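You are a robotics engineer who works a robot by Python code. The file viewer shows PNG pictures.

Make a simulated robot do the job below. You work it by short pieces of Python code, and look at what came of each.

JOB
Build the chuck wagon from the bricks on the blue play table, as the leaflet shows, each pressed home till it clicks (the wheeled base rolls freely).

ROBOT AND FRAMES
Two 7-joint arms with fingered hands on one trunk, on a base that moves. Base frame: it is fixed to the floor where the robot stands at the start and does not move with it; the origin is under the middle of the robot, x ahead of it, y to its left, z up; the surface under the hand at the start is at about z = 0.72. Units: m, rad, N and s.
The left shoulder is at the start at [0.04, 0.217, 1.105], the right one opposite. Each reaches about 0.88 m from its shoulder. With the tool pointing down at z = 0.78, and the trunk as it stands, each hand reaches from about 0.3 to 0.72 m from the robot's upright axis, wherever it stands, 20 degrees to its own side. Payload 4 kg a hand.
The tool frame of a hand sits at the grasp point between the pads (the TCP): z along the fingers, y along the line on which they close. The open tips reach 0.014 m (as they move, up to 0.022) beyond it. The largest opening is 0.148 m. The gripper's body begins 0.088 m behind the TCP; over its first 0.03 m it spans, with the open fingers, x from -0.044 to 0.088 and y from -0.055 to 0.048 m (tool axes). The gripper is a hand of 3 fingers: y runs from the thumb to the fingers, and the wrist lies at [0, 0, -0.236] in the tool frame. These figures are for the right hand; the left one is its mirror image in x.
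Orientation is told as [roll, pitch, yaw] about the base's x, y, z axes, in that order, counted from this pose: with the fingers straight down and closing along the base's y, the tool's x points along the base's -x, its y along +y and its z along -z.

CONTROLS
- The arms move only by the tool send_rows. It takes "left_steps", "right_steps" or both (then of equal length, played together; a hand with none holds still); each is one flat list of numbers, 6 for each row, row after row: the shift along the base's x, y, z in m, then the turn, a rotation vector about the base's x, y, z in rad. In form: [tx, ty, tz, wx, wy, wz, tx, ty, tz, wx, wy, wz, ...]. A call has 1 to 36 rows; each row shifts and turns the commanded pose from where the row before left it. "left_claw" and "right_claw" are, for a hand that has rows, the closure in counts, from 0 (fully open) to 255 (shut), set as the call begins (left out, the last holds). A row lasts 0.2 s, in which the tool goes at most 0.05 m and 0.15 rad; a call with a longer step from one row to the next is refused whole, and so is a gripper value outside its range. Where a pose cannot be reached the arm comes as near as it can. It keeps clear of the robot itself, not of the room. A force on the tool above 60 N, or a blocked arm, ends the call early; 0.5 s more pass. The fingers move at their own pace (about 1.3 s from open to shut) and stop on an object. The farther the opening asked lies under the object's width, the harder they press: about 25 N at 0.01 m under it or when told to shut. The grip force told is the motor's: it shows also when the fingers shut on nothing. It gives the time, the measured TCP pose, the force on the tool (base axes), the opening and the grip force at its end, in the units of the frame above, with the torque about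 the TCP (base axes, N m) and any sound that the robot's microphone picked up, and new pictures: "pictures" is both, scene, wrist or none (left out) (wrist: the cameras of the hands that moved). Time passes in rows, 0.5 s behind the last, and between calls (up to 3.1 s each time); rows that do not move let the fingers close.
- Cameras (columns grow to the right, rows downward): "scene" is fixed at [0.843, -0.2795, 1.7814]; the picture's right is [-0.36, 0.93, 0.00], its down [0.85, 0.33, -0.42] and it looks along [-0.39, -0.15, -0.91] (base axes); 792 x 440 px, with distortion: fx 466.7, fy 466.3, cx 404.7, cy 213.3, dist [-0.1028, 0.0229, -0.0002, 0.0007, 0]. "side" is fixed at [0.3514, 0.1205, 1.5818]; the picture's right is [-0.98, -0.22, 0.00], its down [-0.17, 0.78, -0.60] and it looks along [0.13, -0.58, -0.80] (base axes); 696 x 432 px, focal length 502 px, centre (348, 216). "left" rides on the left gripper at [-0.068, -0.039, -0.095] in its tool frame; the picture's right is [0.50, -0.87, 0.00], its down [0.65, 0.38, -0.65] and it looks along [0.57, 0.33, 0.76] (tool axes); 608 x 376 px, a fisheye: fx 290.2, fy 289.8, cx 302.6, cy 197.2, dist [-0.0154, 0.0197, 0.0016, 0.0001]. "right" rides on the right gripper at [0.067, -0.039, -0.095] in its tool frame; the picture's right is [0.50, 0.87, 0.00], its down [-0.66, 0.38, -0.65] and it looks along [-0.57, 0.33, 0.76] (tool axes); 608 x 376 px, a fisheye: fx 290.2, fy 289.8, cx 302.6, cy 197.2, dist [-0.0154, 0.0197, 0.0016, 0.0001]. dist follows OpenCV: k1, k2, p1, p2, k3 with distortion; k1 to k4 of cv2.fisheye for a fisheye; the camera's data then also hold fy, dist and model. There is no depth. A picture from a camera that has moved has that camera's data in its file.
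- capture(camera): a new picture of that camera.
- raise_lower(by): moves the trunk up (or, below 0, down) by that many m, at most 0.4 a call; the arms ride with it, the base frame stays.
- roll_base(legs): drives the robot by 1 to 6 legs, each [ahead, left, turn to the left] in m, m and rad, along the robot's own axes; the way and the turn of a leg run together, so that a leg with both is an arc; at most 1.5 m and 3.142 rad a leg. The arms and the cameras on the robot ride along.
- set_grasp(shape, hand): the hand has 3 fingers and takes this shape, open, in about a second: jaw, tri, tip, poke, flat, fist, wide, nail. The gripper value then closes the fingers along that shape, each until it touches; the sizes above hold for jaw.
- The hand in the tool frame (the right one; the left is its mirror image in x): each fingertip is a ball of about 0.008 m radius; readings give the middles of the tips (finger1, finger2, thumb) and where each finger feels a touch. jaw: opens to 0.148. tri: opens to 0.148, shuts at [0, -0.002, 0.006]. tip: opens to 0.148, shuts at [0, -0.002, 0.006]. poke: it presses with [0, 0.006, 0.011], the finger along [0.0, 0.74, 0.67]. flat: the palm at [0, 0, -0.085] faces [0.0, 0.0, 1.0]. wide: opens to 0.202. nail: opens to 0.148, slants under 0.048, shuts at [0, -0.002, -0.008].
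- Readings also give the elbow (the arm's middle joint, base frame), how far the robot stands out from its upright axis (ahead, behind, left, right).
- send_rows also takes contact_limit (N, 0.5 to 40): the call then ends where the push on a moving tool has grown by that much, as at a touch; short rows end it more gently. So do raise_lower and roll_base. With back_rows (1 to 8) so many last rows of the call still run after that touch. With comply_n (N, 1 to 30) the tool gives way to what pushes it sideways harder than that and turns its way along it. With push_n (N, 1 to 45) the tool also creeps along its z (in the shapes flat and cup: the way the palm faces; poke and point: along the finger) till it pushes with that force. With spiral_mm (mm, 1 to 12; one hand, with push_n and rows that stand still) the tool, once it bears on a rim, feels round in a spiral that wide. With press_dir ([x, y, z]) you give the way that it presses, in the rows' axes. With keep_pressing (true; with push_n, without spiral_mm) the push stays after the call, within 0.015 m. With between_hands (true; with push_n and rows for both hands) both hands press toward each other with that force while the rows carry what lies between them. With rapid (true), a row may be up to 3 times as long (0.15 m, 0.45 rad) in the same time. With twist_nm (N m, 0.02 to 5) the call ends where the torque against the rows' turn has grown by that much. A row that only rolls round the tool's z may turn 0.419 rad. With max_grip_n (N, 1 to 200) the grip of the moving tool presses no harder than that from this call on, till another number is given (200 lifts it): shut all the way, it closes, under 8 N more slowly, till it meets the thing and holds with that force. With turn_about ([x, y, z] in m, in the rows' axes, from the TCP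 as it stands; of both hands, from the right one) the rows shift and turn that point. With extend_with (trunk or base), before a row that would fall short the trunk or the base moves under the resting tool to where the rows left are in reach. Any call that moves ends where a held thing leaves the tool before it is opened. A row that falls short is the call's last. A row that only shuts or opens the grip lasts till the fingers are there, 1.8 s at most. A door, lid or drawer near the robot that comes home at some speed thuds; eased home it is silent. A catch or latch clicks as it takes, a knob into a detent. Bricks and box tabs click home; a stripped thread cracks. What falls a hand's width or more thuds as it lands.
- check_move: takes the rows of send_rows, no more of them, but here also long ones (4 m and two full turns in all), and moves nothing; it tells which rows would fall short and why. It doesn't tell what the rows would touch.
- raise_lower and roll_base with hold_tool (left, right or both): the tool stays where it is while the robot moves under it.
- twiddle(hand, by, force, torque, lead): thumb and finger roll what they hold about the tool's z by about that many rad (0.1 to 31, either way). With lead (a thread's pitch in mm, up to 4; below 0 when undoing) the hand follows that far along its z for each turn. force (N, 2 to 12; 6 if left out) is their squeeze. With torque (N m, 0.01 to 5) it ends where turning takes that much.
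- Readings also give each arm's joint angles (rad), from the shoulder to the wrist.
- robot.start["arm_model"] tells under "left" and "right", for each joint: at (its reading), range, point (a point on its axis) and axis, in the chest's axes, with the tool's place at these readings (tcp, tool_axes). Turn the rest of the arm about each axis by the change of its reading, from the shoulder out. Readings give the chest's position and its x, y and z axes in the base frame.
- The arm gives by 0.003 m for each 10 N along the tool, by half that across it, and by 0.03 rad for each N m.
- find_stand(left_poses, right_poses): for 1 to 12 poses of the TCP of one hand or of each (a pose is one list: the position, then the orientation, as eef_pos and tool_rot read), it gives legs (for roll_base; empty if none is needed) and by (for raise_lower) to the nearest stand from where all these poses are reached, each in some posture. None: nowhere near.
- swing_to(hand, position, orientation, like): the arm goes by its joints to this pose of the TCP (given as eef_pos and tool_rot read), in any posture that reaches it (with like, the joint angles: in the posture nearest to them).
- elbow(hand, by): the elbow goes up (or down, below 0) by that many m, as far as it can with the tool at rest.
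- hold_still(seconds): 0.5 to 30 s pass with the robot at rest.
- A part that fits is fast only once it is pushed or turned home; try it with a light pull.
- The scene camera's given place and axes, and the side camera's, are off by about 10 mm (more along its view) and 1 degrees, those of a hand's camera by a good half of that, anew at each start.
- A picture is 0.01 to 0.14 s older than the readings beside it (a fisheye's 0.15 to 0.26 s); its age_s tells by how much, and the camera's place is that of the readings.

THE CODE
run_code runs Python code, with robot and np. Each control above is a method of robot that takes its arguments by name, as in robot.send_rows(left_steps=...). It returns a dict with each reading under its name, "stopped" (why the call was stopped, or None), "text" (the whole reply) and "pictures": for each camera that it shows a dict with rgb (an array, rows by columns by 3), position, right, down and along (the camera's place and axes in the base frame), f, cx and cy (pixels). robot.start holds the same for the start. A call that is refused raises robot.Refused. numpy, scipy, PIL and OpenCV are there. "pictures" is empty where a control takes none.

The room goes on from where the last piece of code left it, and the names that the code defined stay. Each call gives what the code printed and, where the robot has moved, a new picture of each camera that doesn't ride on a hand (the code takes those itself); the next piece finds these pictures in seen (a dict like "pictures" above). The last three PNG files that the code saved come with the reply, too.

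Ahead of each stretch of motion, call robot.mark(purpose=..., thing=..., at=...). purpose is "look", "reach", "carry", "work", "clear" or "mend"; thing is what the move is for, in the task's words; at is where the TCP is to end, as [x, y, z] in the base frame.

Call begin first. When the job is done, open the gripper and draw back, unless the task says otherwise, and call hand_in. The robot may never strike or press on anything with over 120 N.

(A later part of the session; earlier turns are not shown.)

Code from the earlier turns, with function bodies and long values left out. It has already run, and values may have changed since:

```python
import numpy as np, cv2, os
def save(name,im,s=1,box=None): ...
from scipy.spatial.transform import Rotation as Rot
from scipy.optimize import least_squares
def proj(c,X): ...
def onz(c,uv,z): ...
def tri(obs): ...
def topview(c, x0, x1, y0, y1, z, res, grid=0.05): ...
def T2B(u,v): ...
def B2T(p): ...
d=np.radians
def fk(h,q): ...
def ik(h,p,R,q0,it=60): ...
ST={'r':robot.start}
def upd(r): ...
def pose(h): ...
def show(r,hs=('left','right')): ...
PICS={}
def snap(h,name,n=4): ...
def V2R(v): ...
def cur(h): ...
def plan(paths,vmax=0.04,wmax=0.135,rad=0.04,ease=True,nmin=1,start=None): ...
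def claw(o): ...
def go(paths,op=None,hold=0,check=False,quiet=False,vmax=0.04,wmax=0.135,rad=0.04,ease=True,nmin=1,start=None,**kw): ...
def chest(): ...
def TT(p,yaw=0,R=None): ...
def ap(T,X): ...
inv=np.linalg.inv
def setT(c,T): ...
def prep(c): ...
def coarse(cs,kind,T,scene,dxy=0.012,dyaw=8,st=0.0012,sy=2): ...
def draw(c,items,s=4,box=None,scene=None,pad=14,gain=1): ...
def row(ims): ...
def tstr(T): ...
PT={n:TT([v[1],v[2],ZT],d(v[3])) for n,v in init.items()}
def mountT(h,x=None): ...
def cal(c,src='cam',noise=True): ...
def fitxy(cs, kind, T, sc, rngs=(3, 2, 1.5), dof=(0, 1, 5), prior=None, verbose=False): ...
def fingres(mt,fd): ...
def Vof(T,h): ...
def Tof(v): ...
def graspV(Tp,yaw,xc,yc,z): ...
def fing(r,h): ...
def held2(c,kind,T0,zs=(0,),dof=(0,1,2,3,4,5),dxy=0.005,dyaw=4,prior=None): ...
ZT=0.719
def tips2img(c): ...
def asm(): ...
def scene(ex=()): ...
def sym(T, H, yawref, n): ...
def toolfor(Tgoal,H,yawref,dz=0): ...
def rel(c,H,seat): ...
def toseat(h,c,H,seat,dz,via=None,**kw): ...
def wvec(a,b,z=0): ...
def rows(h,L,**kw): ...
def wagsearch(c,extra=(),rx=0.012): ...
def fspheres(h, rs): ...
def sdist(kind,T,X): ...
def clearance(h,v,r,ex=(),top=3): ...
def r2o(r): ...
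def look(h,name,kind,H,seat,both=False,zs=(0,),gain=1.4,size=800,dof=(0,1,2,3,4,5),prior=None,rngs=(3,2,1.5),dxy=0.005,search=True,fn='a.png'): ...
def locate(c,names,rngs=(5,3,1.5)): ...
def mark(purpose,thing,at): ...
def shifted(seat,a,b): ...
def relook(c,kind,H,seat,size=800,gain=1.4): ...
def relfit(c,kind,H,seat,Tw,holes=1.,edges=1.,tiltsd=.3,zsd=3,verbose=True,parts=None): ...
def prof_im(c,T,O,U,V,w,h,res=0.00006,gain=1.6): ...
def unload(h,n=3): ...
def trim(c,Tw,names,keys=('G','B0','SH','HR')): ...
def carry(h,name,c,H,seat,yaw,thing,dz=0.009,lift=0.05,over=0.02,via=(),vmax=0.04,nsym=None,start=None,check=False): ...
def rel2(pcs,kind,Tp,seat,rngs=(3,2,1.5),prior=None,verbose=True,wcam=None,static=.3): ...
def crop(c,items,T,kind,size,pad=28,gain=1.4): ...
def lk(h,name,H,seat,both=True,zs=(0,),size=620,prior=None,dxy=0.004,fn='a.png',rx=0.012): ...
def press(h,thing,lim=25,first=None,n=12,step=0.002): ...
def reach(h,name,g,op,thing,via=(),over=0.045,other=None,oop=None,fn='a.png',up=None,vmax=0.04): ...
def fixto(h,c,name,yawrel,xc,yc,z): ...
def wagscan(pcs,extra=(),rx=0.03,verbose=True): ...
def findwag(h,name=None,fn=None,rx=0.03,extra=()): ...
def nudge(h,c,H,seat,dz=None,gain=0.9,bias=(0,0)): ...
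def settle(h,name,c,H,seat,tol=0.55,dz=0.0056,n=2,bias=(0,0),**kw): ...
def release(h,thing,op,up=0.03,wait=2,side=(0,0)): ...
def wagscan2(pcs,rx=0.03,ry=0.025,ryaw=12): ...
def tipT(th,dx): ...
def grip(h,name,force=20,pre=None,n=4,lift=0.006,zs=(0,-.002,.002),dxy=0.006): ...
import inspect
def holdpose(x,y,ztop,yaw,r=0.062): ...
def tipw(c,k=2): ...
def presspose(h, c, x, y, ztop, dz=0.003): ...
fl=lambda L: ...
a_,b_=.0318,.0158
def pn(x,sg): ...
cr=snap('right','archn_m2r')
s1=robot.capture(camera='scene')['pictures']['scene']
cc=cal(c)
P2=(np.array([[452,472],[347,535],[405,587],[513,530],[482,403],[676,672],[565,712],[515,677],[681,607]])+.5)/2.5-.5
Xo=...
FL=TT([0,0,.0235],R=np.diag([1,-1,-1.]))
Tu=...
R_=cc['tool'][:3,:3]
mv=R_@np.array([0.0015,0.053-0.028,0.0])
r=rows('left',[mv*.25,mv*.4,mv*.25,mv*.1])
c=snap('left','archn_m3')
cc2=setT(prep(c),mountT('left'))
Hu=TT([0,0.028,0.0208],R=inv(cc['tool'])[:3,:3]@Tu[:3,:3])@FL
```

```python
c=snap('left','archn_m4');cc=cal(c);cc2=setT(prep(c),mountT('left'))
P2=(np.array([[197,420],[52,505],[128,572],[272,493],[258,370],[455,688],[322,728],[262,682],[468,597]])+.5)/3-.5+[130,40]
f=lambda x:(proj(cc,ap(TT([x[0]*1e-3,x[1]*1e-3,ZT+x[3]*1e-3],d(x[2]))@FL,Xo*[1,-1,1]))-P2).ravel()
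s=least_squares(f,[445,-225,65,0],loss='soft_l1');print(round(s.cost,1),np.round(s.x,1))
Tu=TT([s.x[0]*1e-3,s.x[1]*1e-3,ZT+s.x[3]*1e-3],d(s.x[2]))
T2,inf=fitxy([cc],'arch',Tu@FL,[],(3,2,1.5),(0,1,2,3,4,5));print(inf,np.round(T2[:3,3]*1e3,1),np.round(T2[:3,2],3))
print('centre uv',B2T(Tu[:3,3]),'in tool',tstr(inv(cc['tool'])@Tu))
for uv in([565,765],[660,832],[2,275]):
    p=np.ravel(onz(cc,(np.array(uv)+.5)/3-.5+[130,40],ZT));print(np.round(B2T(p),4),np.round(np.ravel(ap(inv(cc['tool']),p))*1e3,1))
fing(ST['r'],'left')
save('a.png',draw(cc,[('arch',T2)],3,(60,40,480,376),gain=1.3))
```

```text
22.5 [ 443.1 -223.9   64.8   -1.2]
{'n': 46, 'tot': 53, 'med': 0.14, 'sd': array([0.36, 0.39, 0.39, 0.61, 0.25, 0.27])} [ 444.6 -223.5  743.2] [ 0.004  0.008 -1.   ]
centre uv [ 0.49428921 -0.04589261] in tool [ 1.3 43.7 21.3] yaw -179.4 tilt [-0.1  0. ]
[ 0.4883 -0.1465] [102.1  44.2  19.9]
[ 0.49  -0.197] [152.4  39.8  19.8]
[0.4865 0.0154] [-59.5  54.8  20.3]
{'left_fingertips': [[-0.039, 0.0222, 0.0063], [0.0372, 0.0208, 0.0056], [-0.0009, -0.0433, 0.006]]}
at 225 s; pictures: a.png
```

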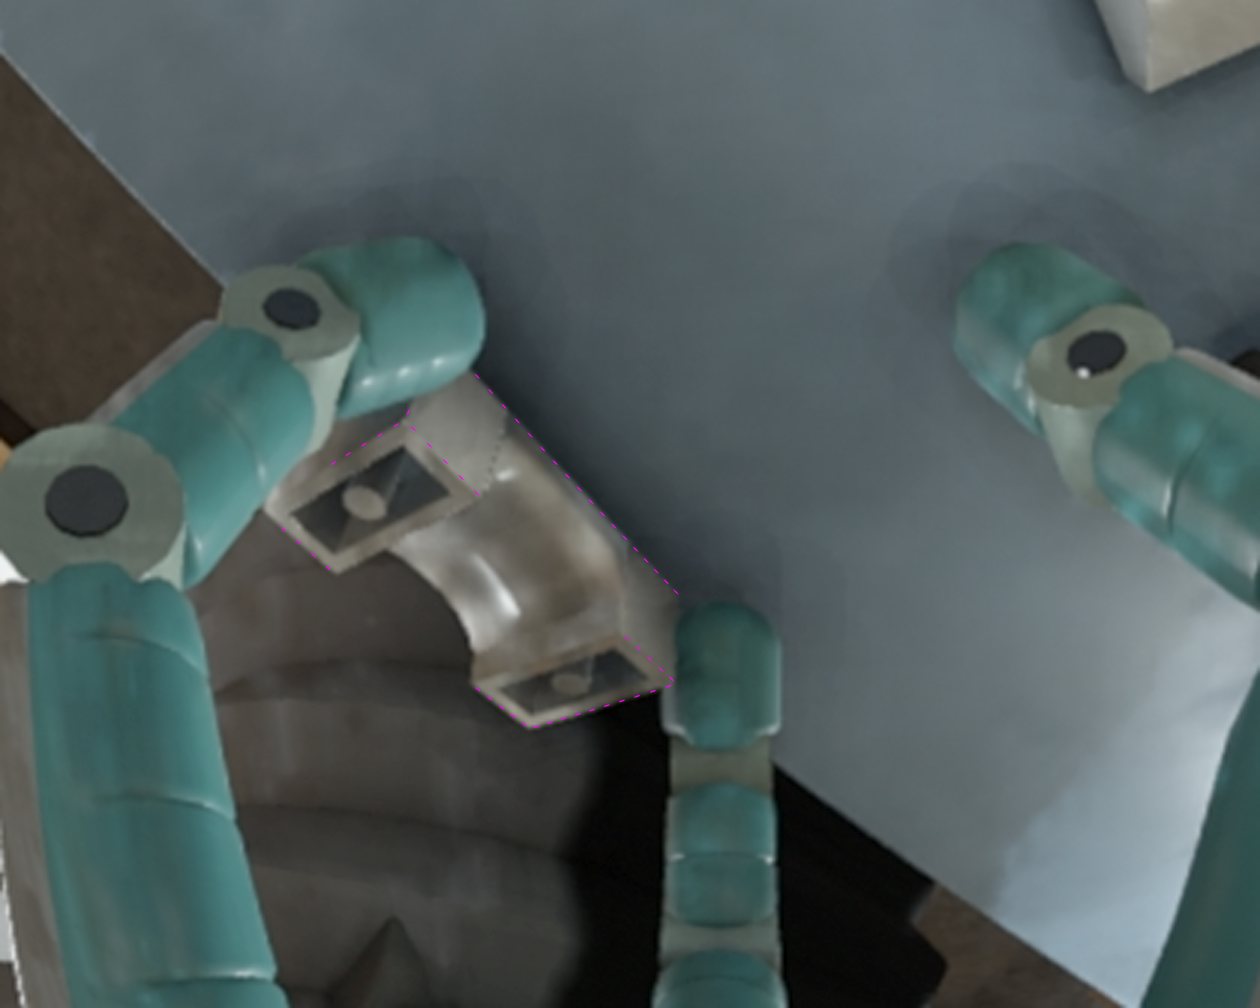

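```python
R_=cc['tool'][:3,:3];ty=R_[:,1].copy();ty[2]=0;tx=R_[:,0].copy();tx[2]=0
print(robot.check_move(left_steps=fl([ty*0.018]))['text'])
r=rows('left',[-ty*0.002,-ty*0.003])
r=rows('left',[[0,0,0]]*3,left_claw=claw(0.100));fing(r,'left')
c=snap('left','archn_m5');cc=cal(c)
T3,inf=fitxy([cc],'arch',T2,[],(6,4,2.5,1.5),(0,1,2,5));print(inf,'in tool',tstr(inv(cc['tool'])@T3))
save('a.png',draw(cc,[('arch',T3)],3,(60,40,480,376),gain=1.3))
```

```text
left hand would fall short: row 1 (row 1: joint 4 at its end (1 is at the shoulder); short by 0.004 m and 0.0 rad; the last pose is in reach with the trunk moved by 0.05 m; with extend_with the robot looks for a place from which the rows are in reach)
left fingertips at the last pose, as now bent (base frame): [[0.463, -0.188, 0.733], [0.433, -0.256, 0.733], [0.506, -0.25, 0.733]]
t=225.4 stopped=None
  left p [ 0.4879 -0.2405  0.7378] rot [ 0.2 -0.1 65.4] F [-0.2, -0.2, -0.3] open 0.0708 gf 0.1 q [ 1.12  0.71 -1.64  2.47 -2.72  1.98  1.06]
t=226.6 stopped=None
  left p [ 0.4881 -0.2404  0.7378] rot [ 0.1 -0.1 65.4] F [0.1, -0.2, -0.7] open 0.0978 gf 0.1 q [ 1.12  0.71 -1.64  2.47 -2.72  1.98  1.06]
{'left_fingertips': [[-0.0504, 0.0282, 0.0064], [0.0504, 0.0295, 0.0056], [-0.0003, -0.0582, 0.0061]]}
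{'n': 88, 'tot': 88, 'med': 0.15, 'sd': array([0.11, 0.15, 0.17, 0.15])} in tool [ 0.7 46.4 -4.9] yaw -179.9 tilt [-0.4 -0.2]
at 227 s; pictures: scene, side, a.png
```

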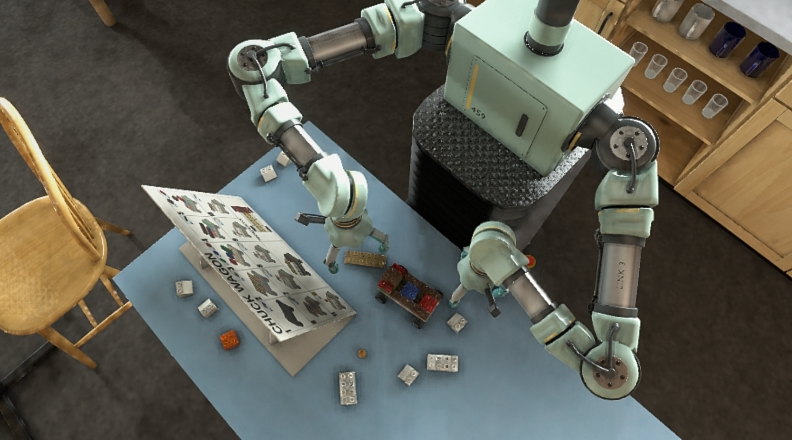

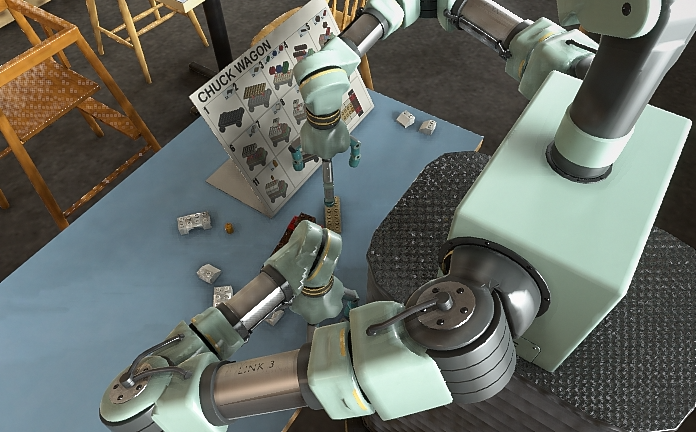

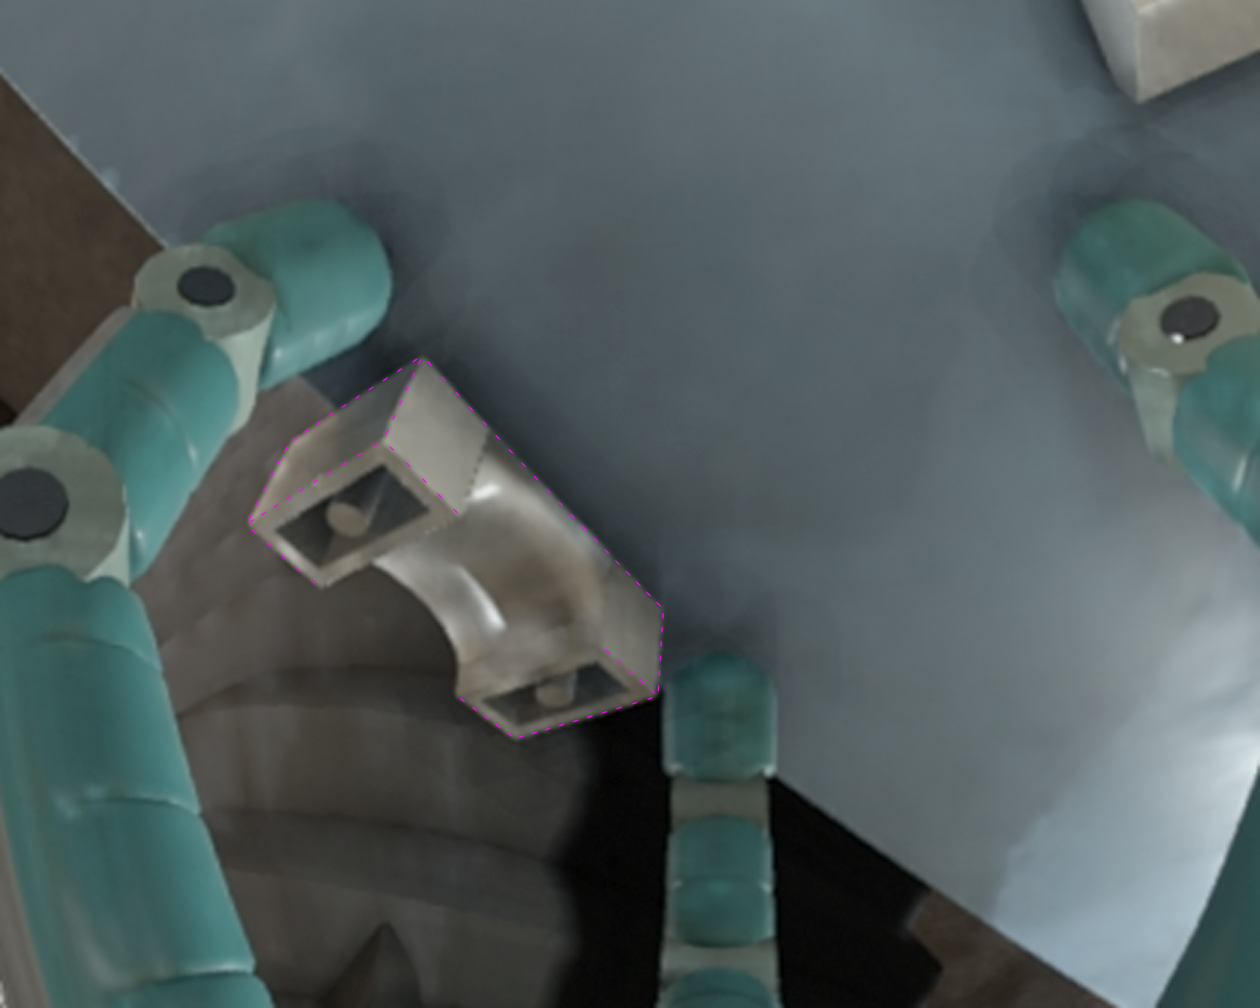

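```python
s0=Vof(cc['tool'],'left');Tu=T3@inv(FL)
g=graspV(Tu,s0[3],0,0.026,s0[2]+0.001);print(s0,g)
r=upd(robot.raise_lower(by=0.06));show(r,['left','right']);print(r['chest position'])
off=cur('left')[:3]-(s0[:3]+[0,0,.06]);print('reading - camera',off)
go({'left':[g+[0,0,.035,0,0,0],g]},check=True,rad=0.02)
```

```text
[ 0.48634391 -0.24068109  0.73744303  1.14129387  0.00209324  0.00140378] [ 0.46759416 -0.23264323  0.73844303  1.14129387  0.          0.        ]
t=228.1 stopped=None
  left p [ 0.4886 -0.2411  0.7975] rot [ 0.1 -0.1 65.4] F [0.9, 0.2, 0.4] open 0.0978 gf 0.1 q [ 1.12  0.71 -1.65  2.46 -2.72  1.97  1.06]
  right p [ 0.5354 -0.5112  0.8897] rot [ 0.5  0.  77.6] F [-0.9, 0.0, -0.2] open 0.107 gf 0.0 q [ 1.6   0.45 -1.76  1.97 -2.12  1.68  0.84]
[0.1708, -0.2805, 1.1704]
reading - camera [ 0.00225609 -0.00041891  0.00005697]
3 rows: every row is in reach
left fingertips at the last pose, as now bent (base frame): [[0.463, -0.176, 0.733], [0.42, -0.266, 0.733], [0.52, -0.257, 0.733]]
at 228 s; pictures: scene, side
```

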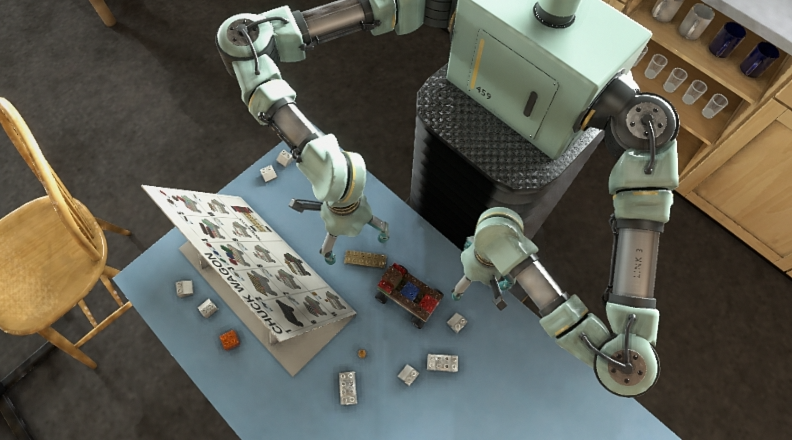

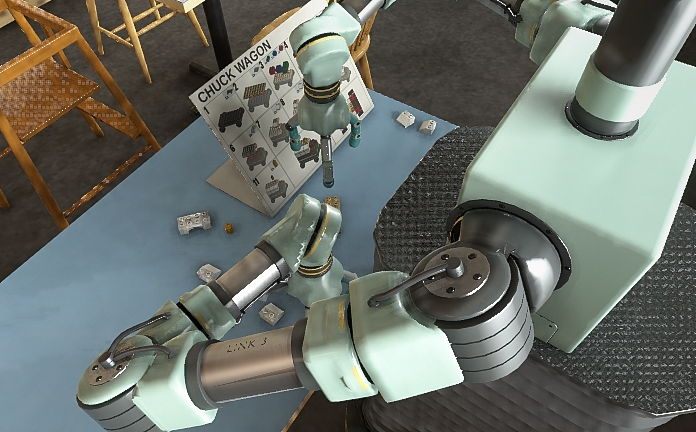

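```python
g2=g+[0.001,0,0.001,0,0,0]
r=go({'left':[g2+[0,0,.035,0,0,0],g2]},rad=0.02,vmax=0.02,nmin=5)
c=snap('left','archn_m6');cc=cal(c)
T3,inf=fitxy([cc],'arch',T3,[],(8,5,2.5,1.5),(0,1,2,5));print(inf,'in tool',tstr(inv(cc['tool'])@T3));fing(r,'left')
save('a.png',draw(cc,[('arch',T3)],3,(60,40,480,376),gain=1.3))
```

```text
t=229.4 stopped=None
  left p [ 0.4684 -0.2319  0.7405] rot [ 0.1 -0.1 65.4] F [-0.5, -0.8, -0.6] open 0.0978 gf 0.0 q [ 1.    0.71 -1.75  2.41 -2.88  1.88  1.1 ]
   miss mm [-0.2  0.7  1.1] deg [-0.02  0.13  0.  ]
{'n': 81, 'tot': 85, 'med': 0.14, 'sd': array([0.12, 0.12, 0.21, 0.12])} in tool [ 0.7 24.5  0.6] yaw -180.0 tilt [-0.4 -0.1]
{'left_fingertips': [[-0.0504, 0.0282, 0.0064], [0.0504, 0.0295, 0.0056], [-0.0003, -0.0582, 0.0061]]}
at 229 s; pictures: scene, side, a.png
```

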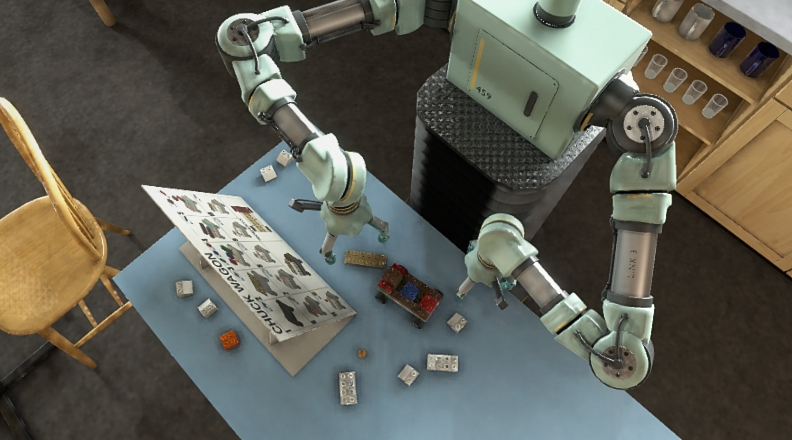

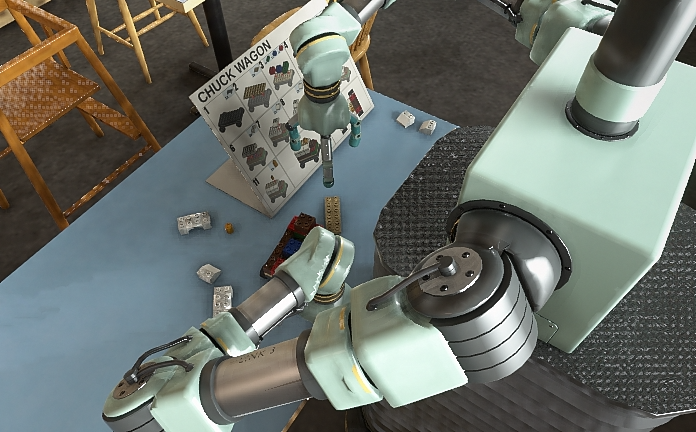

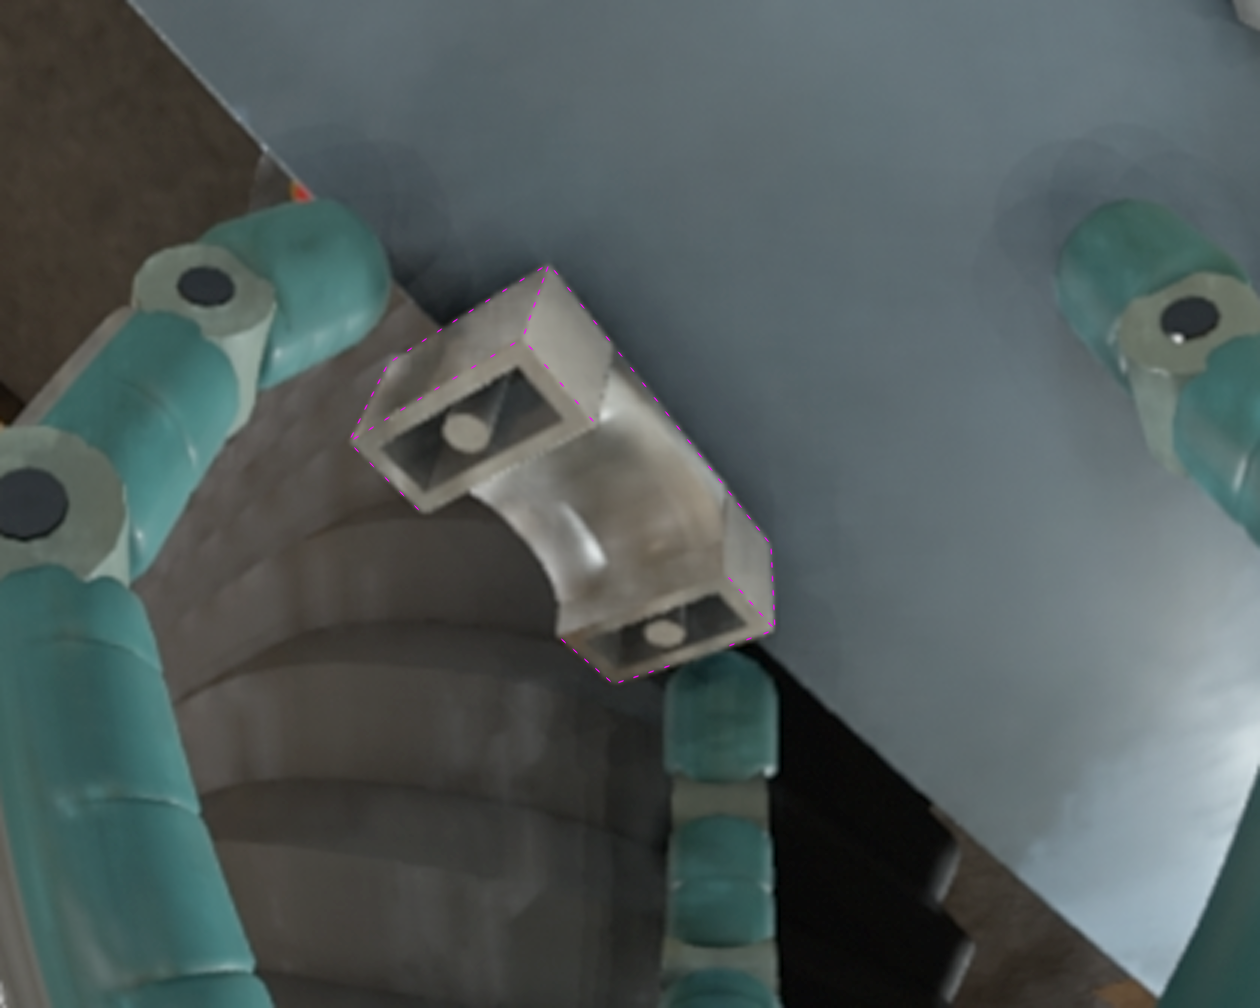

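```python
r=rows('left',[[0,0,-0.002]-ty*0.001,[0,0,-0.0012]]+[[0,0,0]]*4,left_claw=claw(0.058),max_grip_n=10);fing(r,'left')
c=snap('left','archn_m7');cc=cal(c)
T3,inf=fitxy([cc],'arch',T3,[],(8,5,2.5,1.5),(0,1,2,3,4,5));Hu=inv(cc['tool'])@T3;print(inf,'in tool',tstr(Hu));fing(ST['r'],'left');print(ST['r']['left_gripper_force'])
save('a.png',draw(cc,[('arch',T3)],3,(60,40,480,376),gain=1.3))
```

```text
t=230.7 stopped=None
  left p [ 0.4686 -0.2321  0.7379] rot [ 0.1 -0.1 65.4] F [-0.7, -0.1, 0.9] open 0.0622 gf 10.1 q [ 1.01  0.7  -1.78  2.4  -2.87  1.86  1.12]
{'left_fingertips': [[-0.0369, 0.0162, 0.0052], [0.0387, 0.017, 0.0055], [-0.0005, -0.0321, 0.004]], 'left_touch': [[-0.0311, 0.0161, 0.0054], [0.0317, 0.0177, 0.0049], None]}
{'n': 42, 'tot': 56, 'med': 0.1, 'sd': array([0.35, 0.2 , 0.32, 0.25, 0.39, 0.27])} in tool [-3.4 20.9 -8.6] yaw 179.6 tilt [-0.1 -9. ]
{'left_fingertips': [[-0.0369, 0.0162, 0.0052], [0.0387, 0.017, 0.0055], [-0.0005, -0.0321, 0.004]], 'left_touch': [[-0.0311, 0.0161, 0.0054], [0.0317, 0.0177, 0.0049], None]}
10.1
at 231 s; pictures: scene, side, a.png
```

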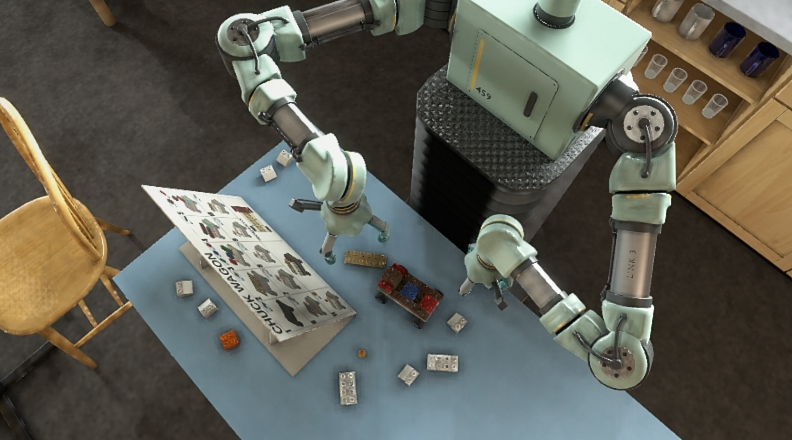

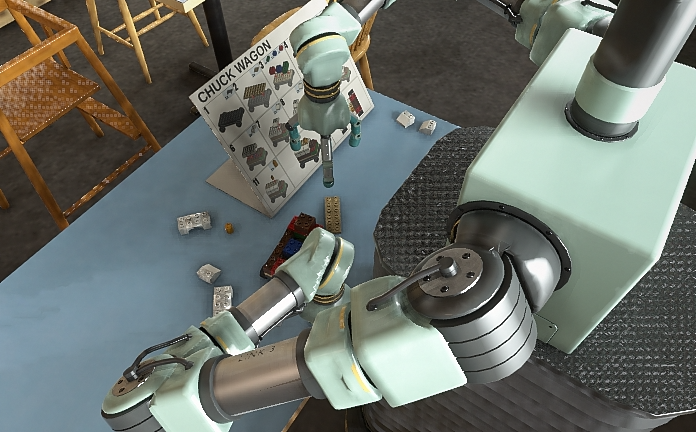

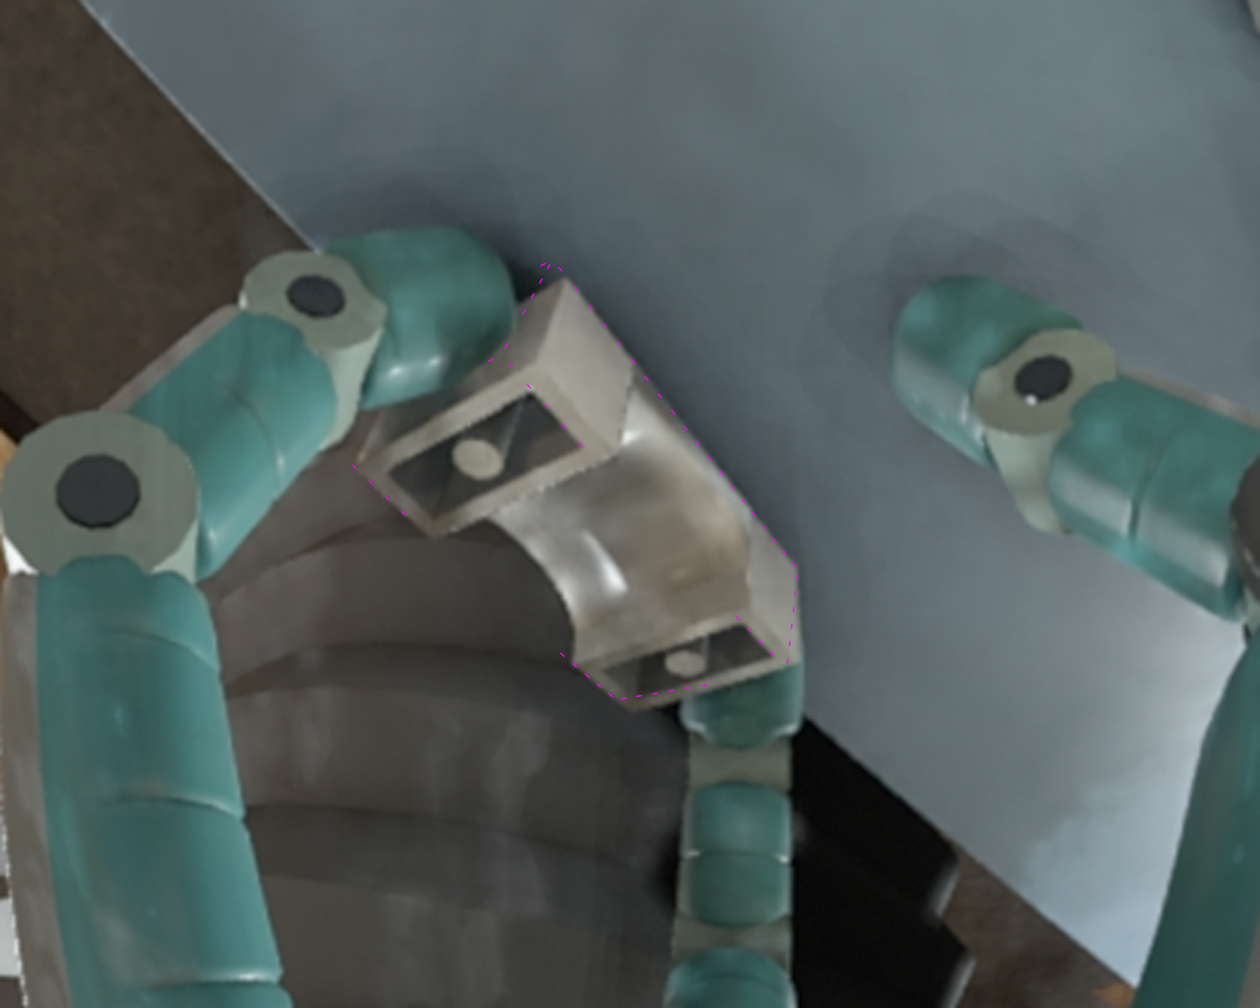

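```python
r=rows('left',[[0,0,0.002]-ty*0.004,[0,0,0.002]-ty*0.008,[0,0,0.001]-ty*0.01,-ty*0.008]);fing(r,'left')
c=snap('left','archn_m8')
Hu0=TT([0.0005,0.020,-0.004],R=np.diag([-1,-1,1.]))
best=[]
for tl in(-8,0,8):
    T0=Hu0@TT([0,0,.01])@TT([0,0,0],R=Rot.from_rotvec([d(tl),0,0]).as_matrix())@TT([0,0,-.01])
    Hu,inf,cc2=held2(c,'arch',T0,(0,-.002,.002),dxy=0.004);print(tstr(Hu),inf['n'],inf['tot'],inf['med']);best.append((inf['n']/inf['tot']-.3*inf['med'],Hu))
Hu=max(best,key=lambda b:b[0])[1]
save('a.png',draw(cc2,[('arch',Hu)],3,(130,40,480,320),gain=1.3))
```

```text
t=232.1 stopped=None
  left p [ 0.4977 -0.2451  0.7412] rot [ 0.1 -0.1 65.4] F [0.6, 0.0, 0.2] open 0.0622 gf 10.0 q [ 1.04  0.7  -1.73  2.33 -2.78  1.82  1.06]
{'left_fingertips': [[-0.0369, 0.0162, 0.0052], [0.0387, 0.017, 0.0055], [-0.0005, -0.0321, 0.004]], 'left_touch': [[-0.0315, 0.0156, 0.0055], [0.0318, 0.0166, 0.0048], None]}
[ 1.1 20.  -6.4] yaw 179.7 tilt [-0.1 -2.6] 63 70 0.12
[ 1.1 20.  -6.4] yaw 179.7 tilt [-0.1 -2.6] 63 70 0.12
[ 1.1 20.  -6.4] yaw 179.7 tilt [-0.1 -2.6] 63 70 0.1
at 232 s; pictures: scene, side, a.png
```

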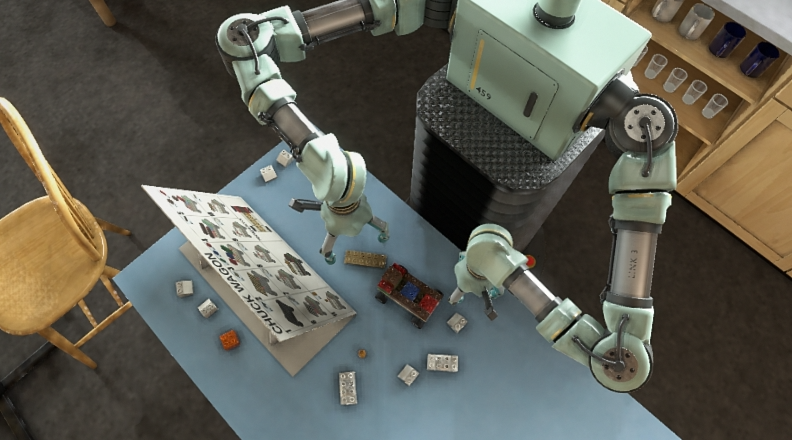

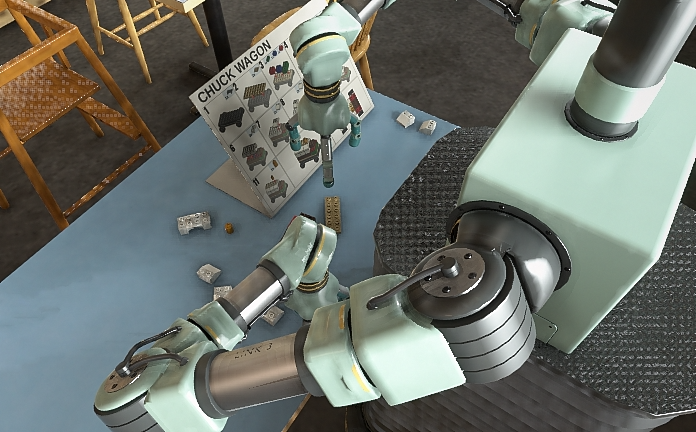

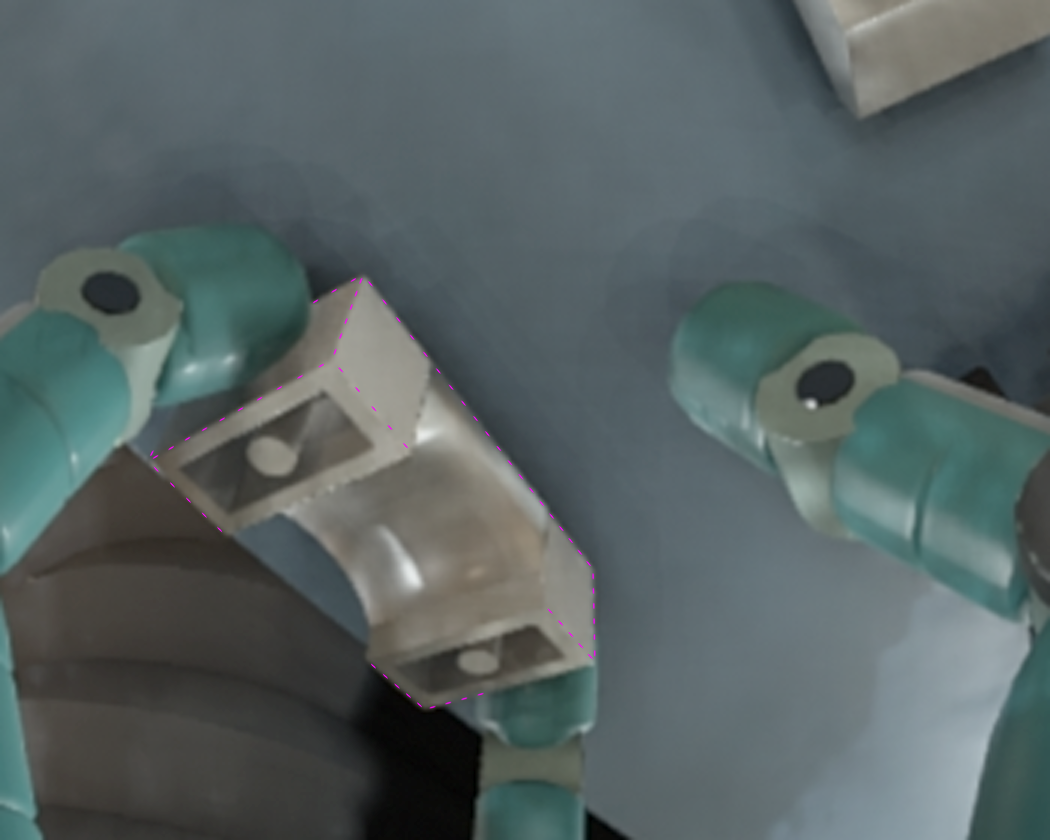

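```python
VA=np.array([[sx*a_,sy*b_,z] for sx in(-1,1) for sy in(-1,1) for z in(0,.0192)]+[[sx*.024,sy*.0127,.0235] for sx in(-1,1) for sy in(-1,1)])
def tiltpose(psi,th,pc,Hp,dz):
    e=d(psi+90);v=np.r_[0,0,0,d(psi),-np.sin(e)*d(th),np.cos(e)*d(th)];R=V2R(v)
    X=ap(Hp,VA)@R.T;ctr=X[:8].mean(0);v[:3]=[pc[0]-ctr[0],pc[1]-ctr[1],ZT+dz-X[:,2].min()];return v
c0=cur('left')
for psi,uv in((65,(.70,.13)),(30,(.68,.13)),(-12,(.64,.12))):
    pc=T2B(*uv);v=tiltpose(psi,72,pc,Hu,0.004);print(psi,np.round(v,3))
    mid=c0+[0.01,0.01,.05,0,0,0];hv=v+[0,0,.04,0,0,0]
    go({'left':[mid,hv,v]},check=True)
    S=fspheres('left',[42,42,32]*np.array(1e-3));print('   lowest finger',np.round((ap(Tof(v),S[:,:3])[:,2]-S[:,3]-ZT).min()*1e3,1))
    print('   ik',ik('left',v[:3],V2R(v),np.array(ST['r']['left_joint angles'])))
```

```text
65 [ 0.702 -0.136  0.76   1.134 -0.531 -1.139]
13 rows: left hand would fall short: row 4, 5, 6, 7, 8, 9, 10, 11, 12, 13 (row 4: joint 4, 5 at its end (1 is at the shoulder); short by 0.016 m and 0.087 rad; another posture of the arm reaches the last pose; with extend_with the robot looks for a place from which the rows are in reach)
left fingertips at the last pose, as now bent (base frame): [[0.717, -0.103, 0.744], [0.685, -0.171, 0.743], [0.714, -0.143, 0.791]]
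   lowest finger 7.6
   ik (array([ 2.54868217, -0.24982079, -1.44742123,  0.06491   , -1.67430358,
        1.37868121, -0.34937703]), np.float64(0.33812007704522684))
30 [ 0.683 -0.13   0.76   0.524 -1.088 -0.628]
14 rows: every row is in reach
left fingertips at the last pose, as now bent (base frame): [[0.713, -0.112, 0.744], [0.648, -0.149, 0.743], [0.688, -0.143, 0.791]]
   lowest finger 7.6
   ik (array([ 2.53247135, -0.13963017, -1.12768835,  0.06491   , -1.23967544,
        1.40042405, -0.86780306]), np.float64(0.3267183792411468))
-12 [ 0.64  -0.126  0.76  -0.209 -1.229  0.261]
17 rows: every row is in reach
left fingertips at the last pose, as now bent (base frame): [[0.675, -0.134, 0.745], [0.602, -0.118, 0.744], [0.636, -0.14, 0.792]]
   lowest finger 7.6
   ik (array([ 2.51493522, -0.0074463 , -0.86711425,  0.09720668, -0.94923786,
        1.67140535, -1.2167244 ]), np.float64(0.3871556891858687))
at 232 s; pictures: scene, side
```

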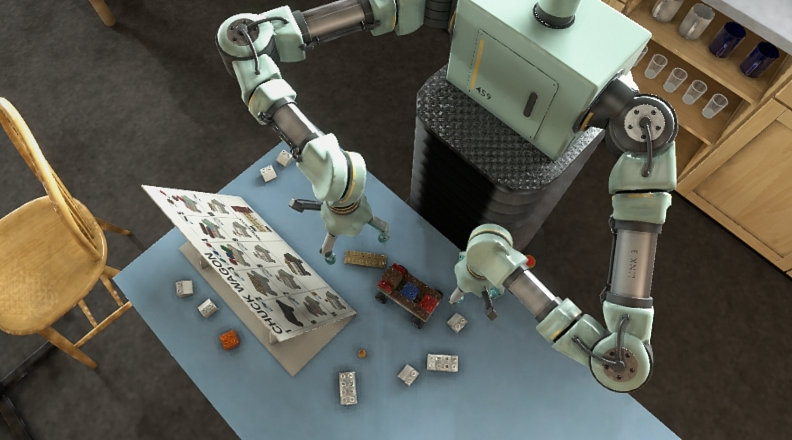

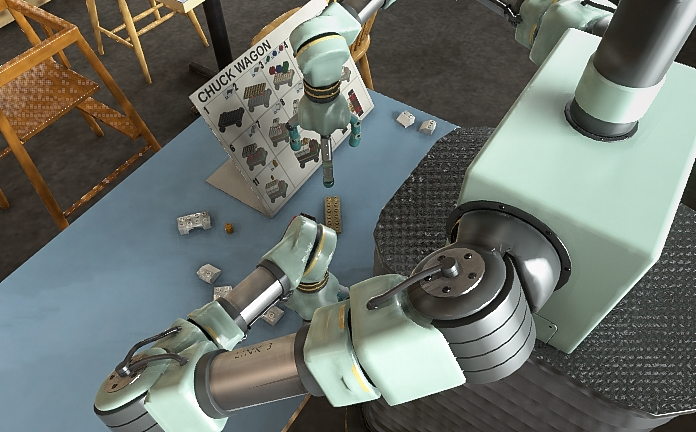

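```python
psi=30;pc=T2B(.68,.13);v=tiltpose(psi,72,pc,Hu,0.010)
mark('mend','first white arch, lay it on its side',v)
r=go({'left':[c0+[0.008,0.012,.045,0,0,0],v+[0,0,.035,0,0,0],v]});fing(r,'left');print(r['left_elbow'])
c=snap('left','archn_m9');Hu,inf,cc2=held2(c,'arch',Hu,(0,),dxy=0.003);print(tstr(Hu),inf['n'],inf['tot'],inf['med'])
Tn=cal(c)['tool']@Hu;print('up vector',np.round(Tn[:3,2],2),'lowest',(ap(Tn,VA)[:,2].min()-ZT)*1e3)
save('a.png',draw(cc2,[('arch',Hu)],2,(0,0,608,376),gain=1.2))
```

```text
t=235.3 stopped=None
  left p [ 0.6826 -0.1298  0.7671] rot [-72.4  -0.2  29.7] F [-0.2, 0.2, 0.6] open 0.0621 gf 9.7 q [-0.17  1.18 -0.59  1.75 -2.68 -0.4   0.58]
   miss mm [-0.2  0.5  0.6] deg [-0.43 -0.44  0.03]
{'left_fingertips': [[-0.0369, 0.0162, 0.0052], [0.0379, 0.0157, 0.0045], [-0.0005, -0.0321, 0.004]], 'left_touch': [[-0.0306, 0.0164, 0.0049], [0.0329, 0.0163, 0.0046], None]}
[0.4036, 0.2162, 1.0135]
[ 1.2 19.9 -6.5] yaw 179.8 tilt [-0.4 -4.6] 69 70 0.14
up vector [ 0.49 -0.84 -0.23] lowest 10.278509090088761
at 235 s; pictures: scene, side, a.png
```

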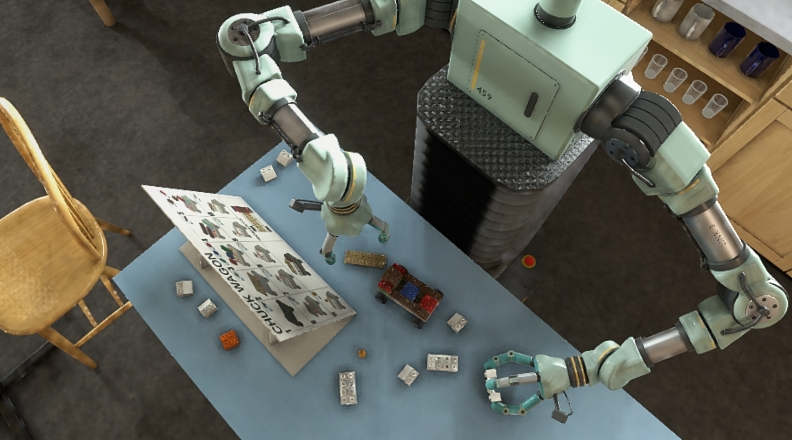

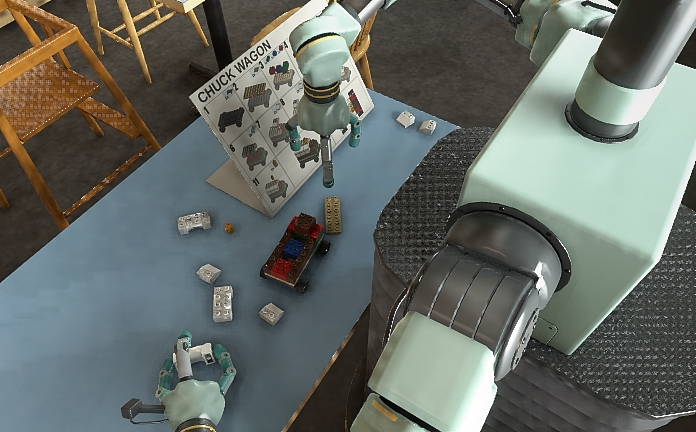

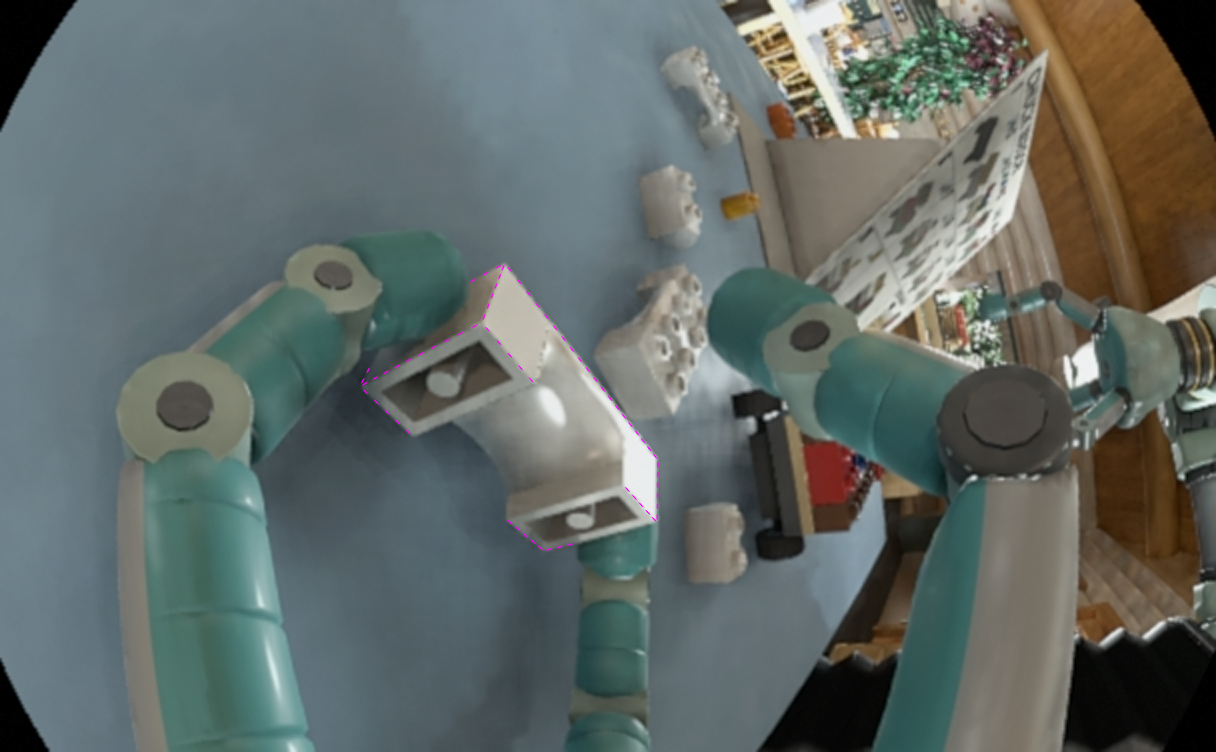

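```python
r=rows('left',[[0,0,-0.004],[0,0,-0.003],[0,0,-0.002],[0,0,-0.002],[0,0,-0.001]],contact_limit=2.5);fing(r,'left')
r=rows('left',[[0,0,0.0005],[0,0,0.002],[0,0,0.003],[0,0,0.003],[0,0,0.002]],left_claw=claw(0.094));fing(r,'left')
c=snap('left','archn_m10');cc=cal(c)
# side-lying model pose
SIDE=TT([0,0,b_],R=Rot.from_rotvec([np.pi/2,0,0]).as_matrix())
ctr=np.ravel(ap(Tn,np.array([0,0,.0096])));e=np.array([np.cos(d(psi-90)),np.sin(d(psi-90)),0])
Ts=TT([ctr[0]-e[0]*.0126,ctr[1]-e[1]*.0126,ZT],d(psi))@SIDE;print(Ts[:3,2])
Ts=coarse([cc],'arch',Ts,[],0.012,0);Ts,inf=fitxy([cc],'arch',Ts,[],(5,3,1.5),(0,1,2,3,4,5));print(inf,np.round(Ts[:3,3]*1e3,1),np.round(Ts[:3,2],2))
save('a.png',draw(cc,[('arch',Ts)],2,(0,0,608,376),gain=1.2))
```

```text
t=236.8 stopped=None
  left p [ 0.6823 -0.1306  0.7562] rot [-72.3  -0.2  29.7] F [-0.7, -0.4, 1.5] open 0.0618 gf 9.7 q [-0.09  1.18 -0.72  1.72 -2.55 -0.44  0.48]
{'left_fingertips': [[-0.0366, 0.0147, 0.0046], [0.0379, 0.0157, 0.0045], [-0.0005, -0.0321, 0.004]], 'left_touch': [[-0.0307, 0.0144, 0.0055], [0.033, 0.0156, 0.0046], None]}
t=238.8 stopped=None
  left p [ 0.6823 -0.1313  0.7655] rot [-72.3  -0.2  29.8] F [0.8, -0.1, 0.2] open 0.0945 gf 0.0 q [-0.08  1.21 -0.73  1.75 -2.49 -0.42  0.43]
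{'left_fingertips': [[-0.0472, 0.0284, 0.0059], [0.0473, 0.0281, 0.0066], [-0.0001, -0.0551, 0.0058]]}
[ 0.5       -0.8660254  0.       ]
{'n': 70, 'tot': 77, 'med': 0.12, 'sd': array([0.17, 0.37, 0.21, 0.42, 0.17, 0.2 ])} [ 671.4 -115.1  736.6] [ 0.5  -0.86  0.01]
at 239 s; pictures: scene, side, a.png
```

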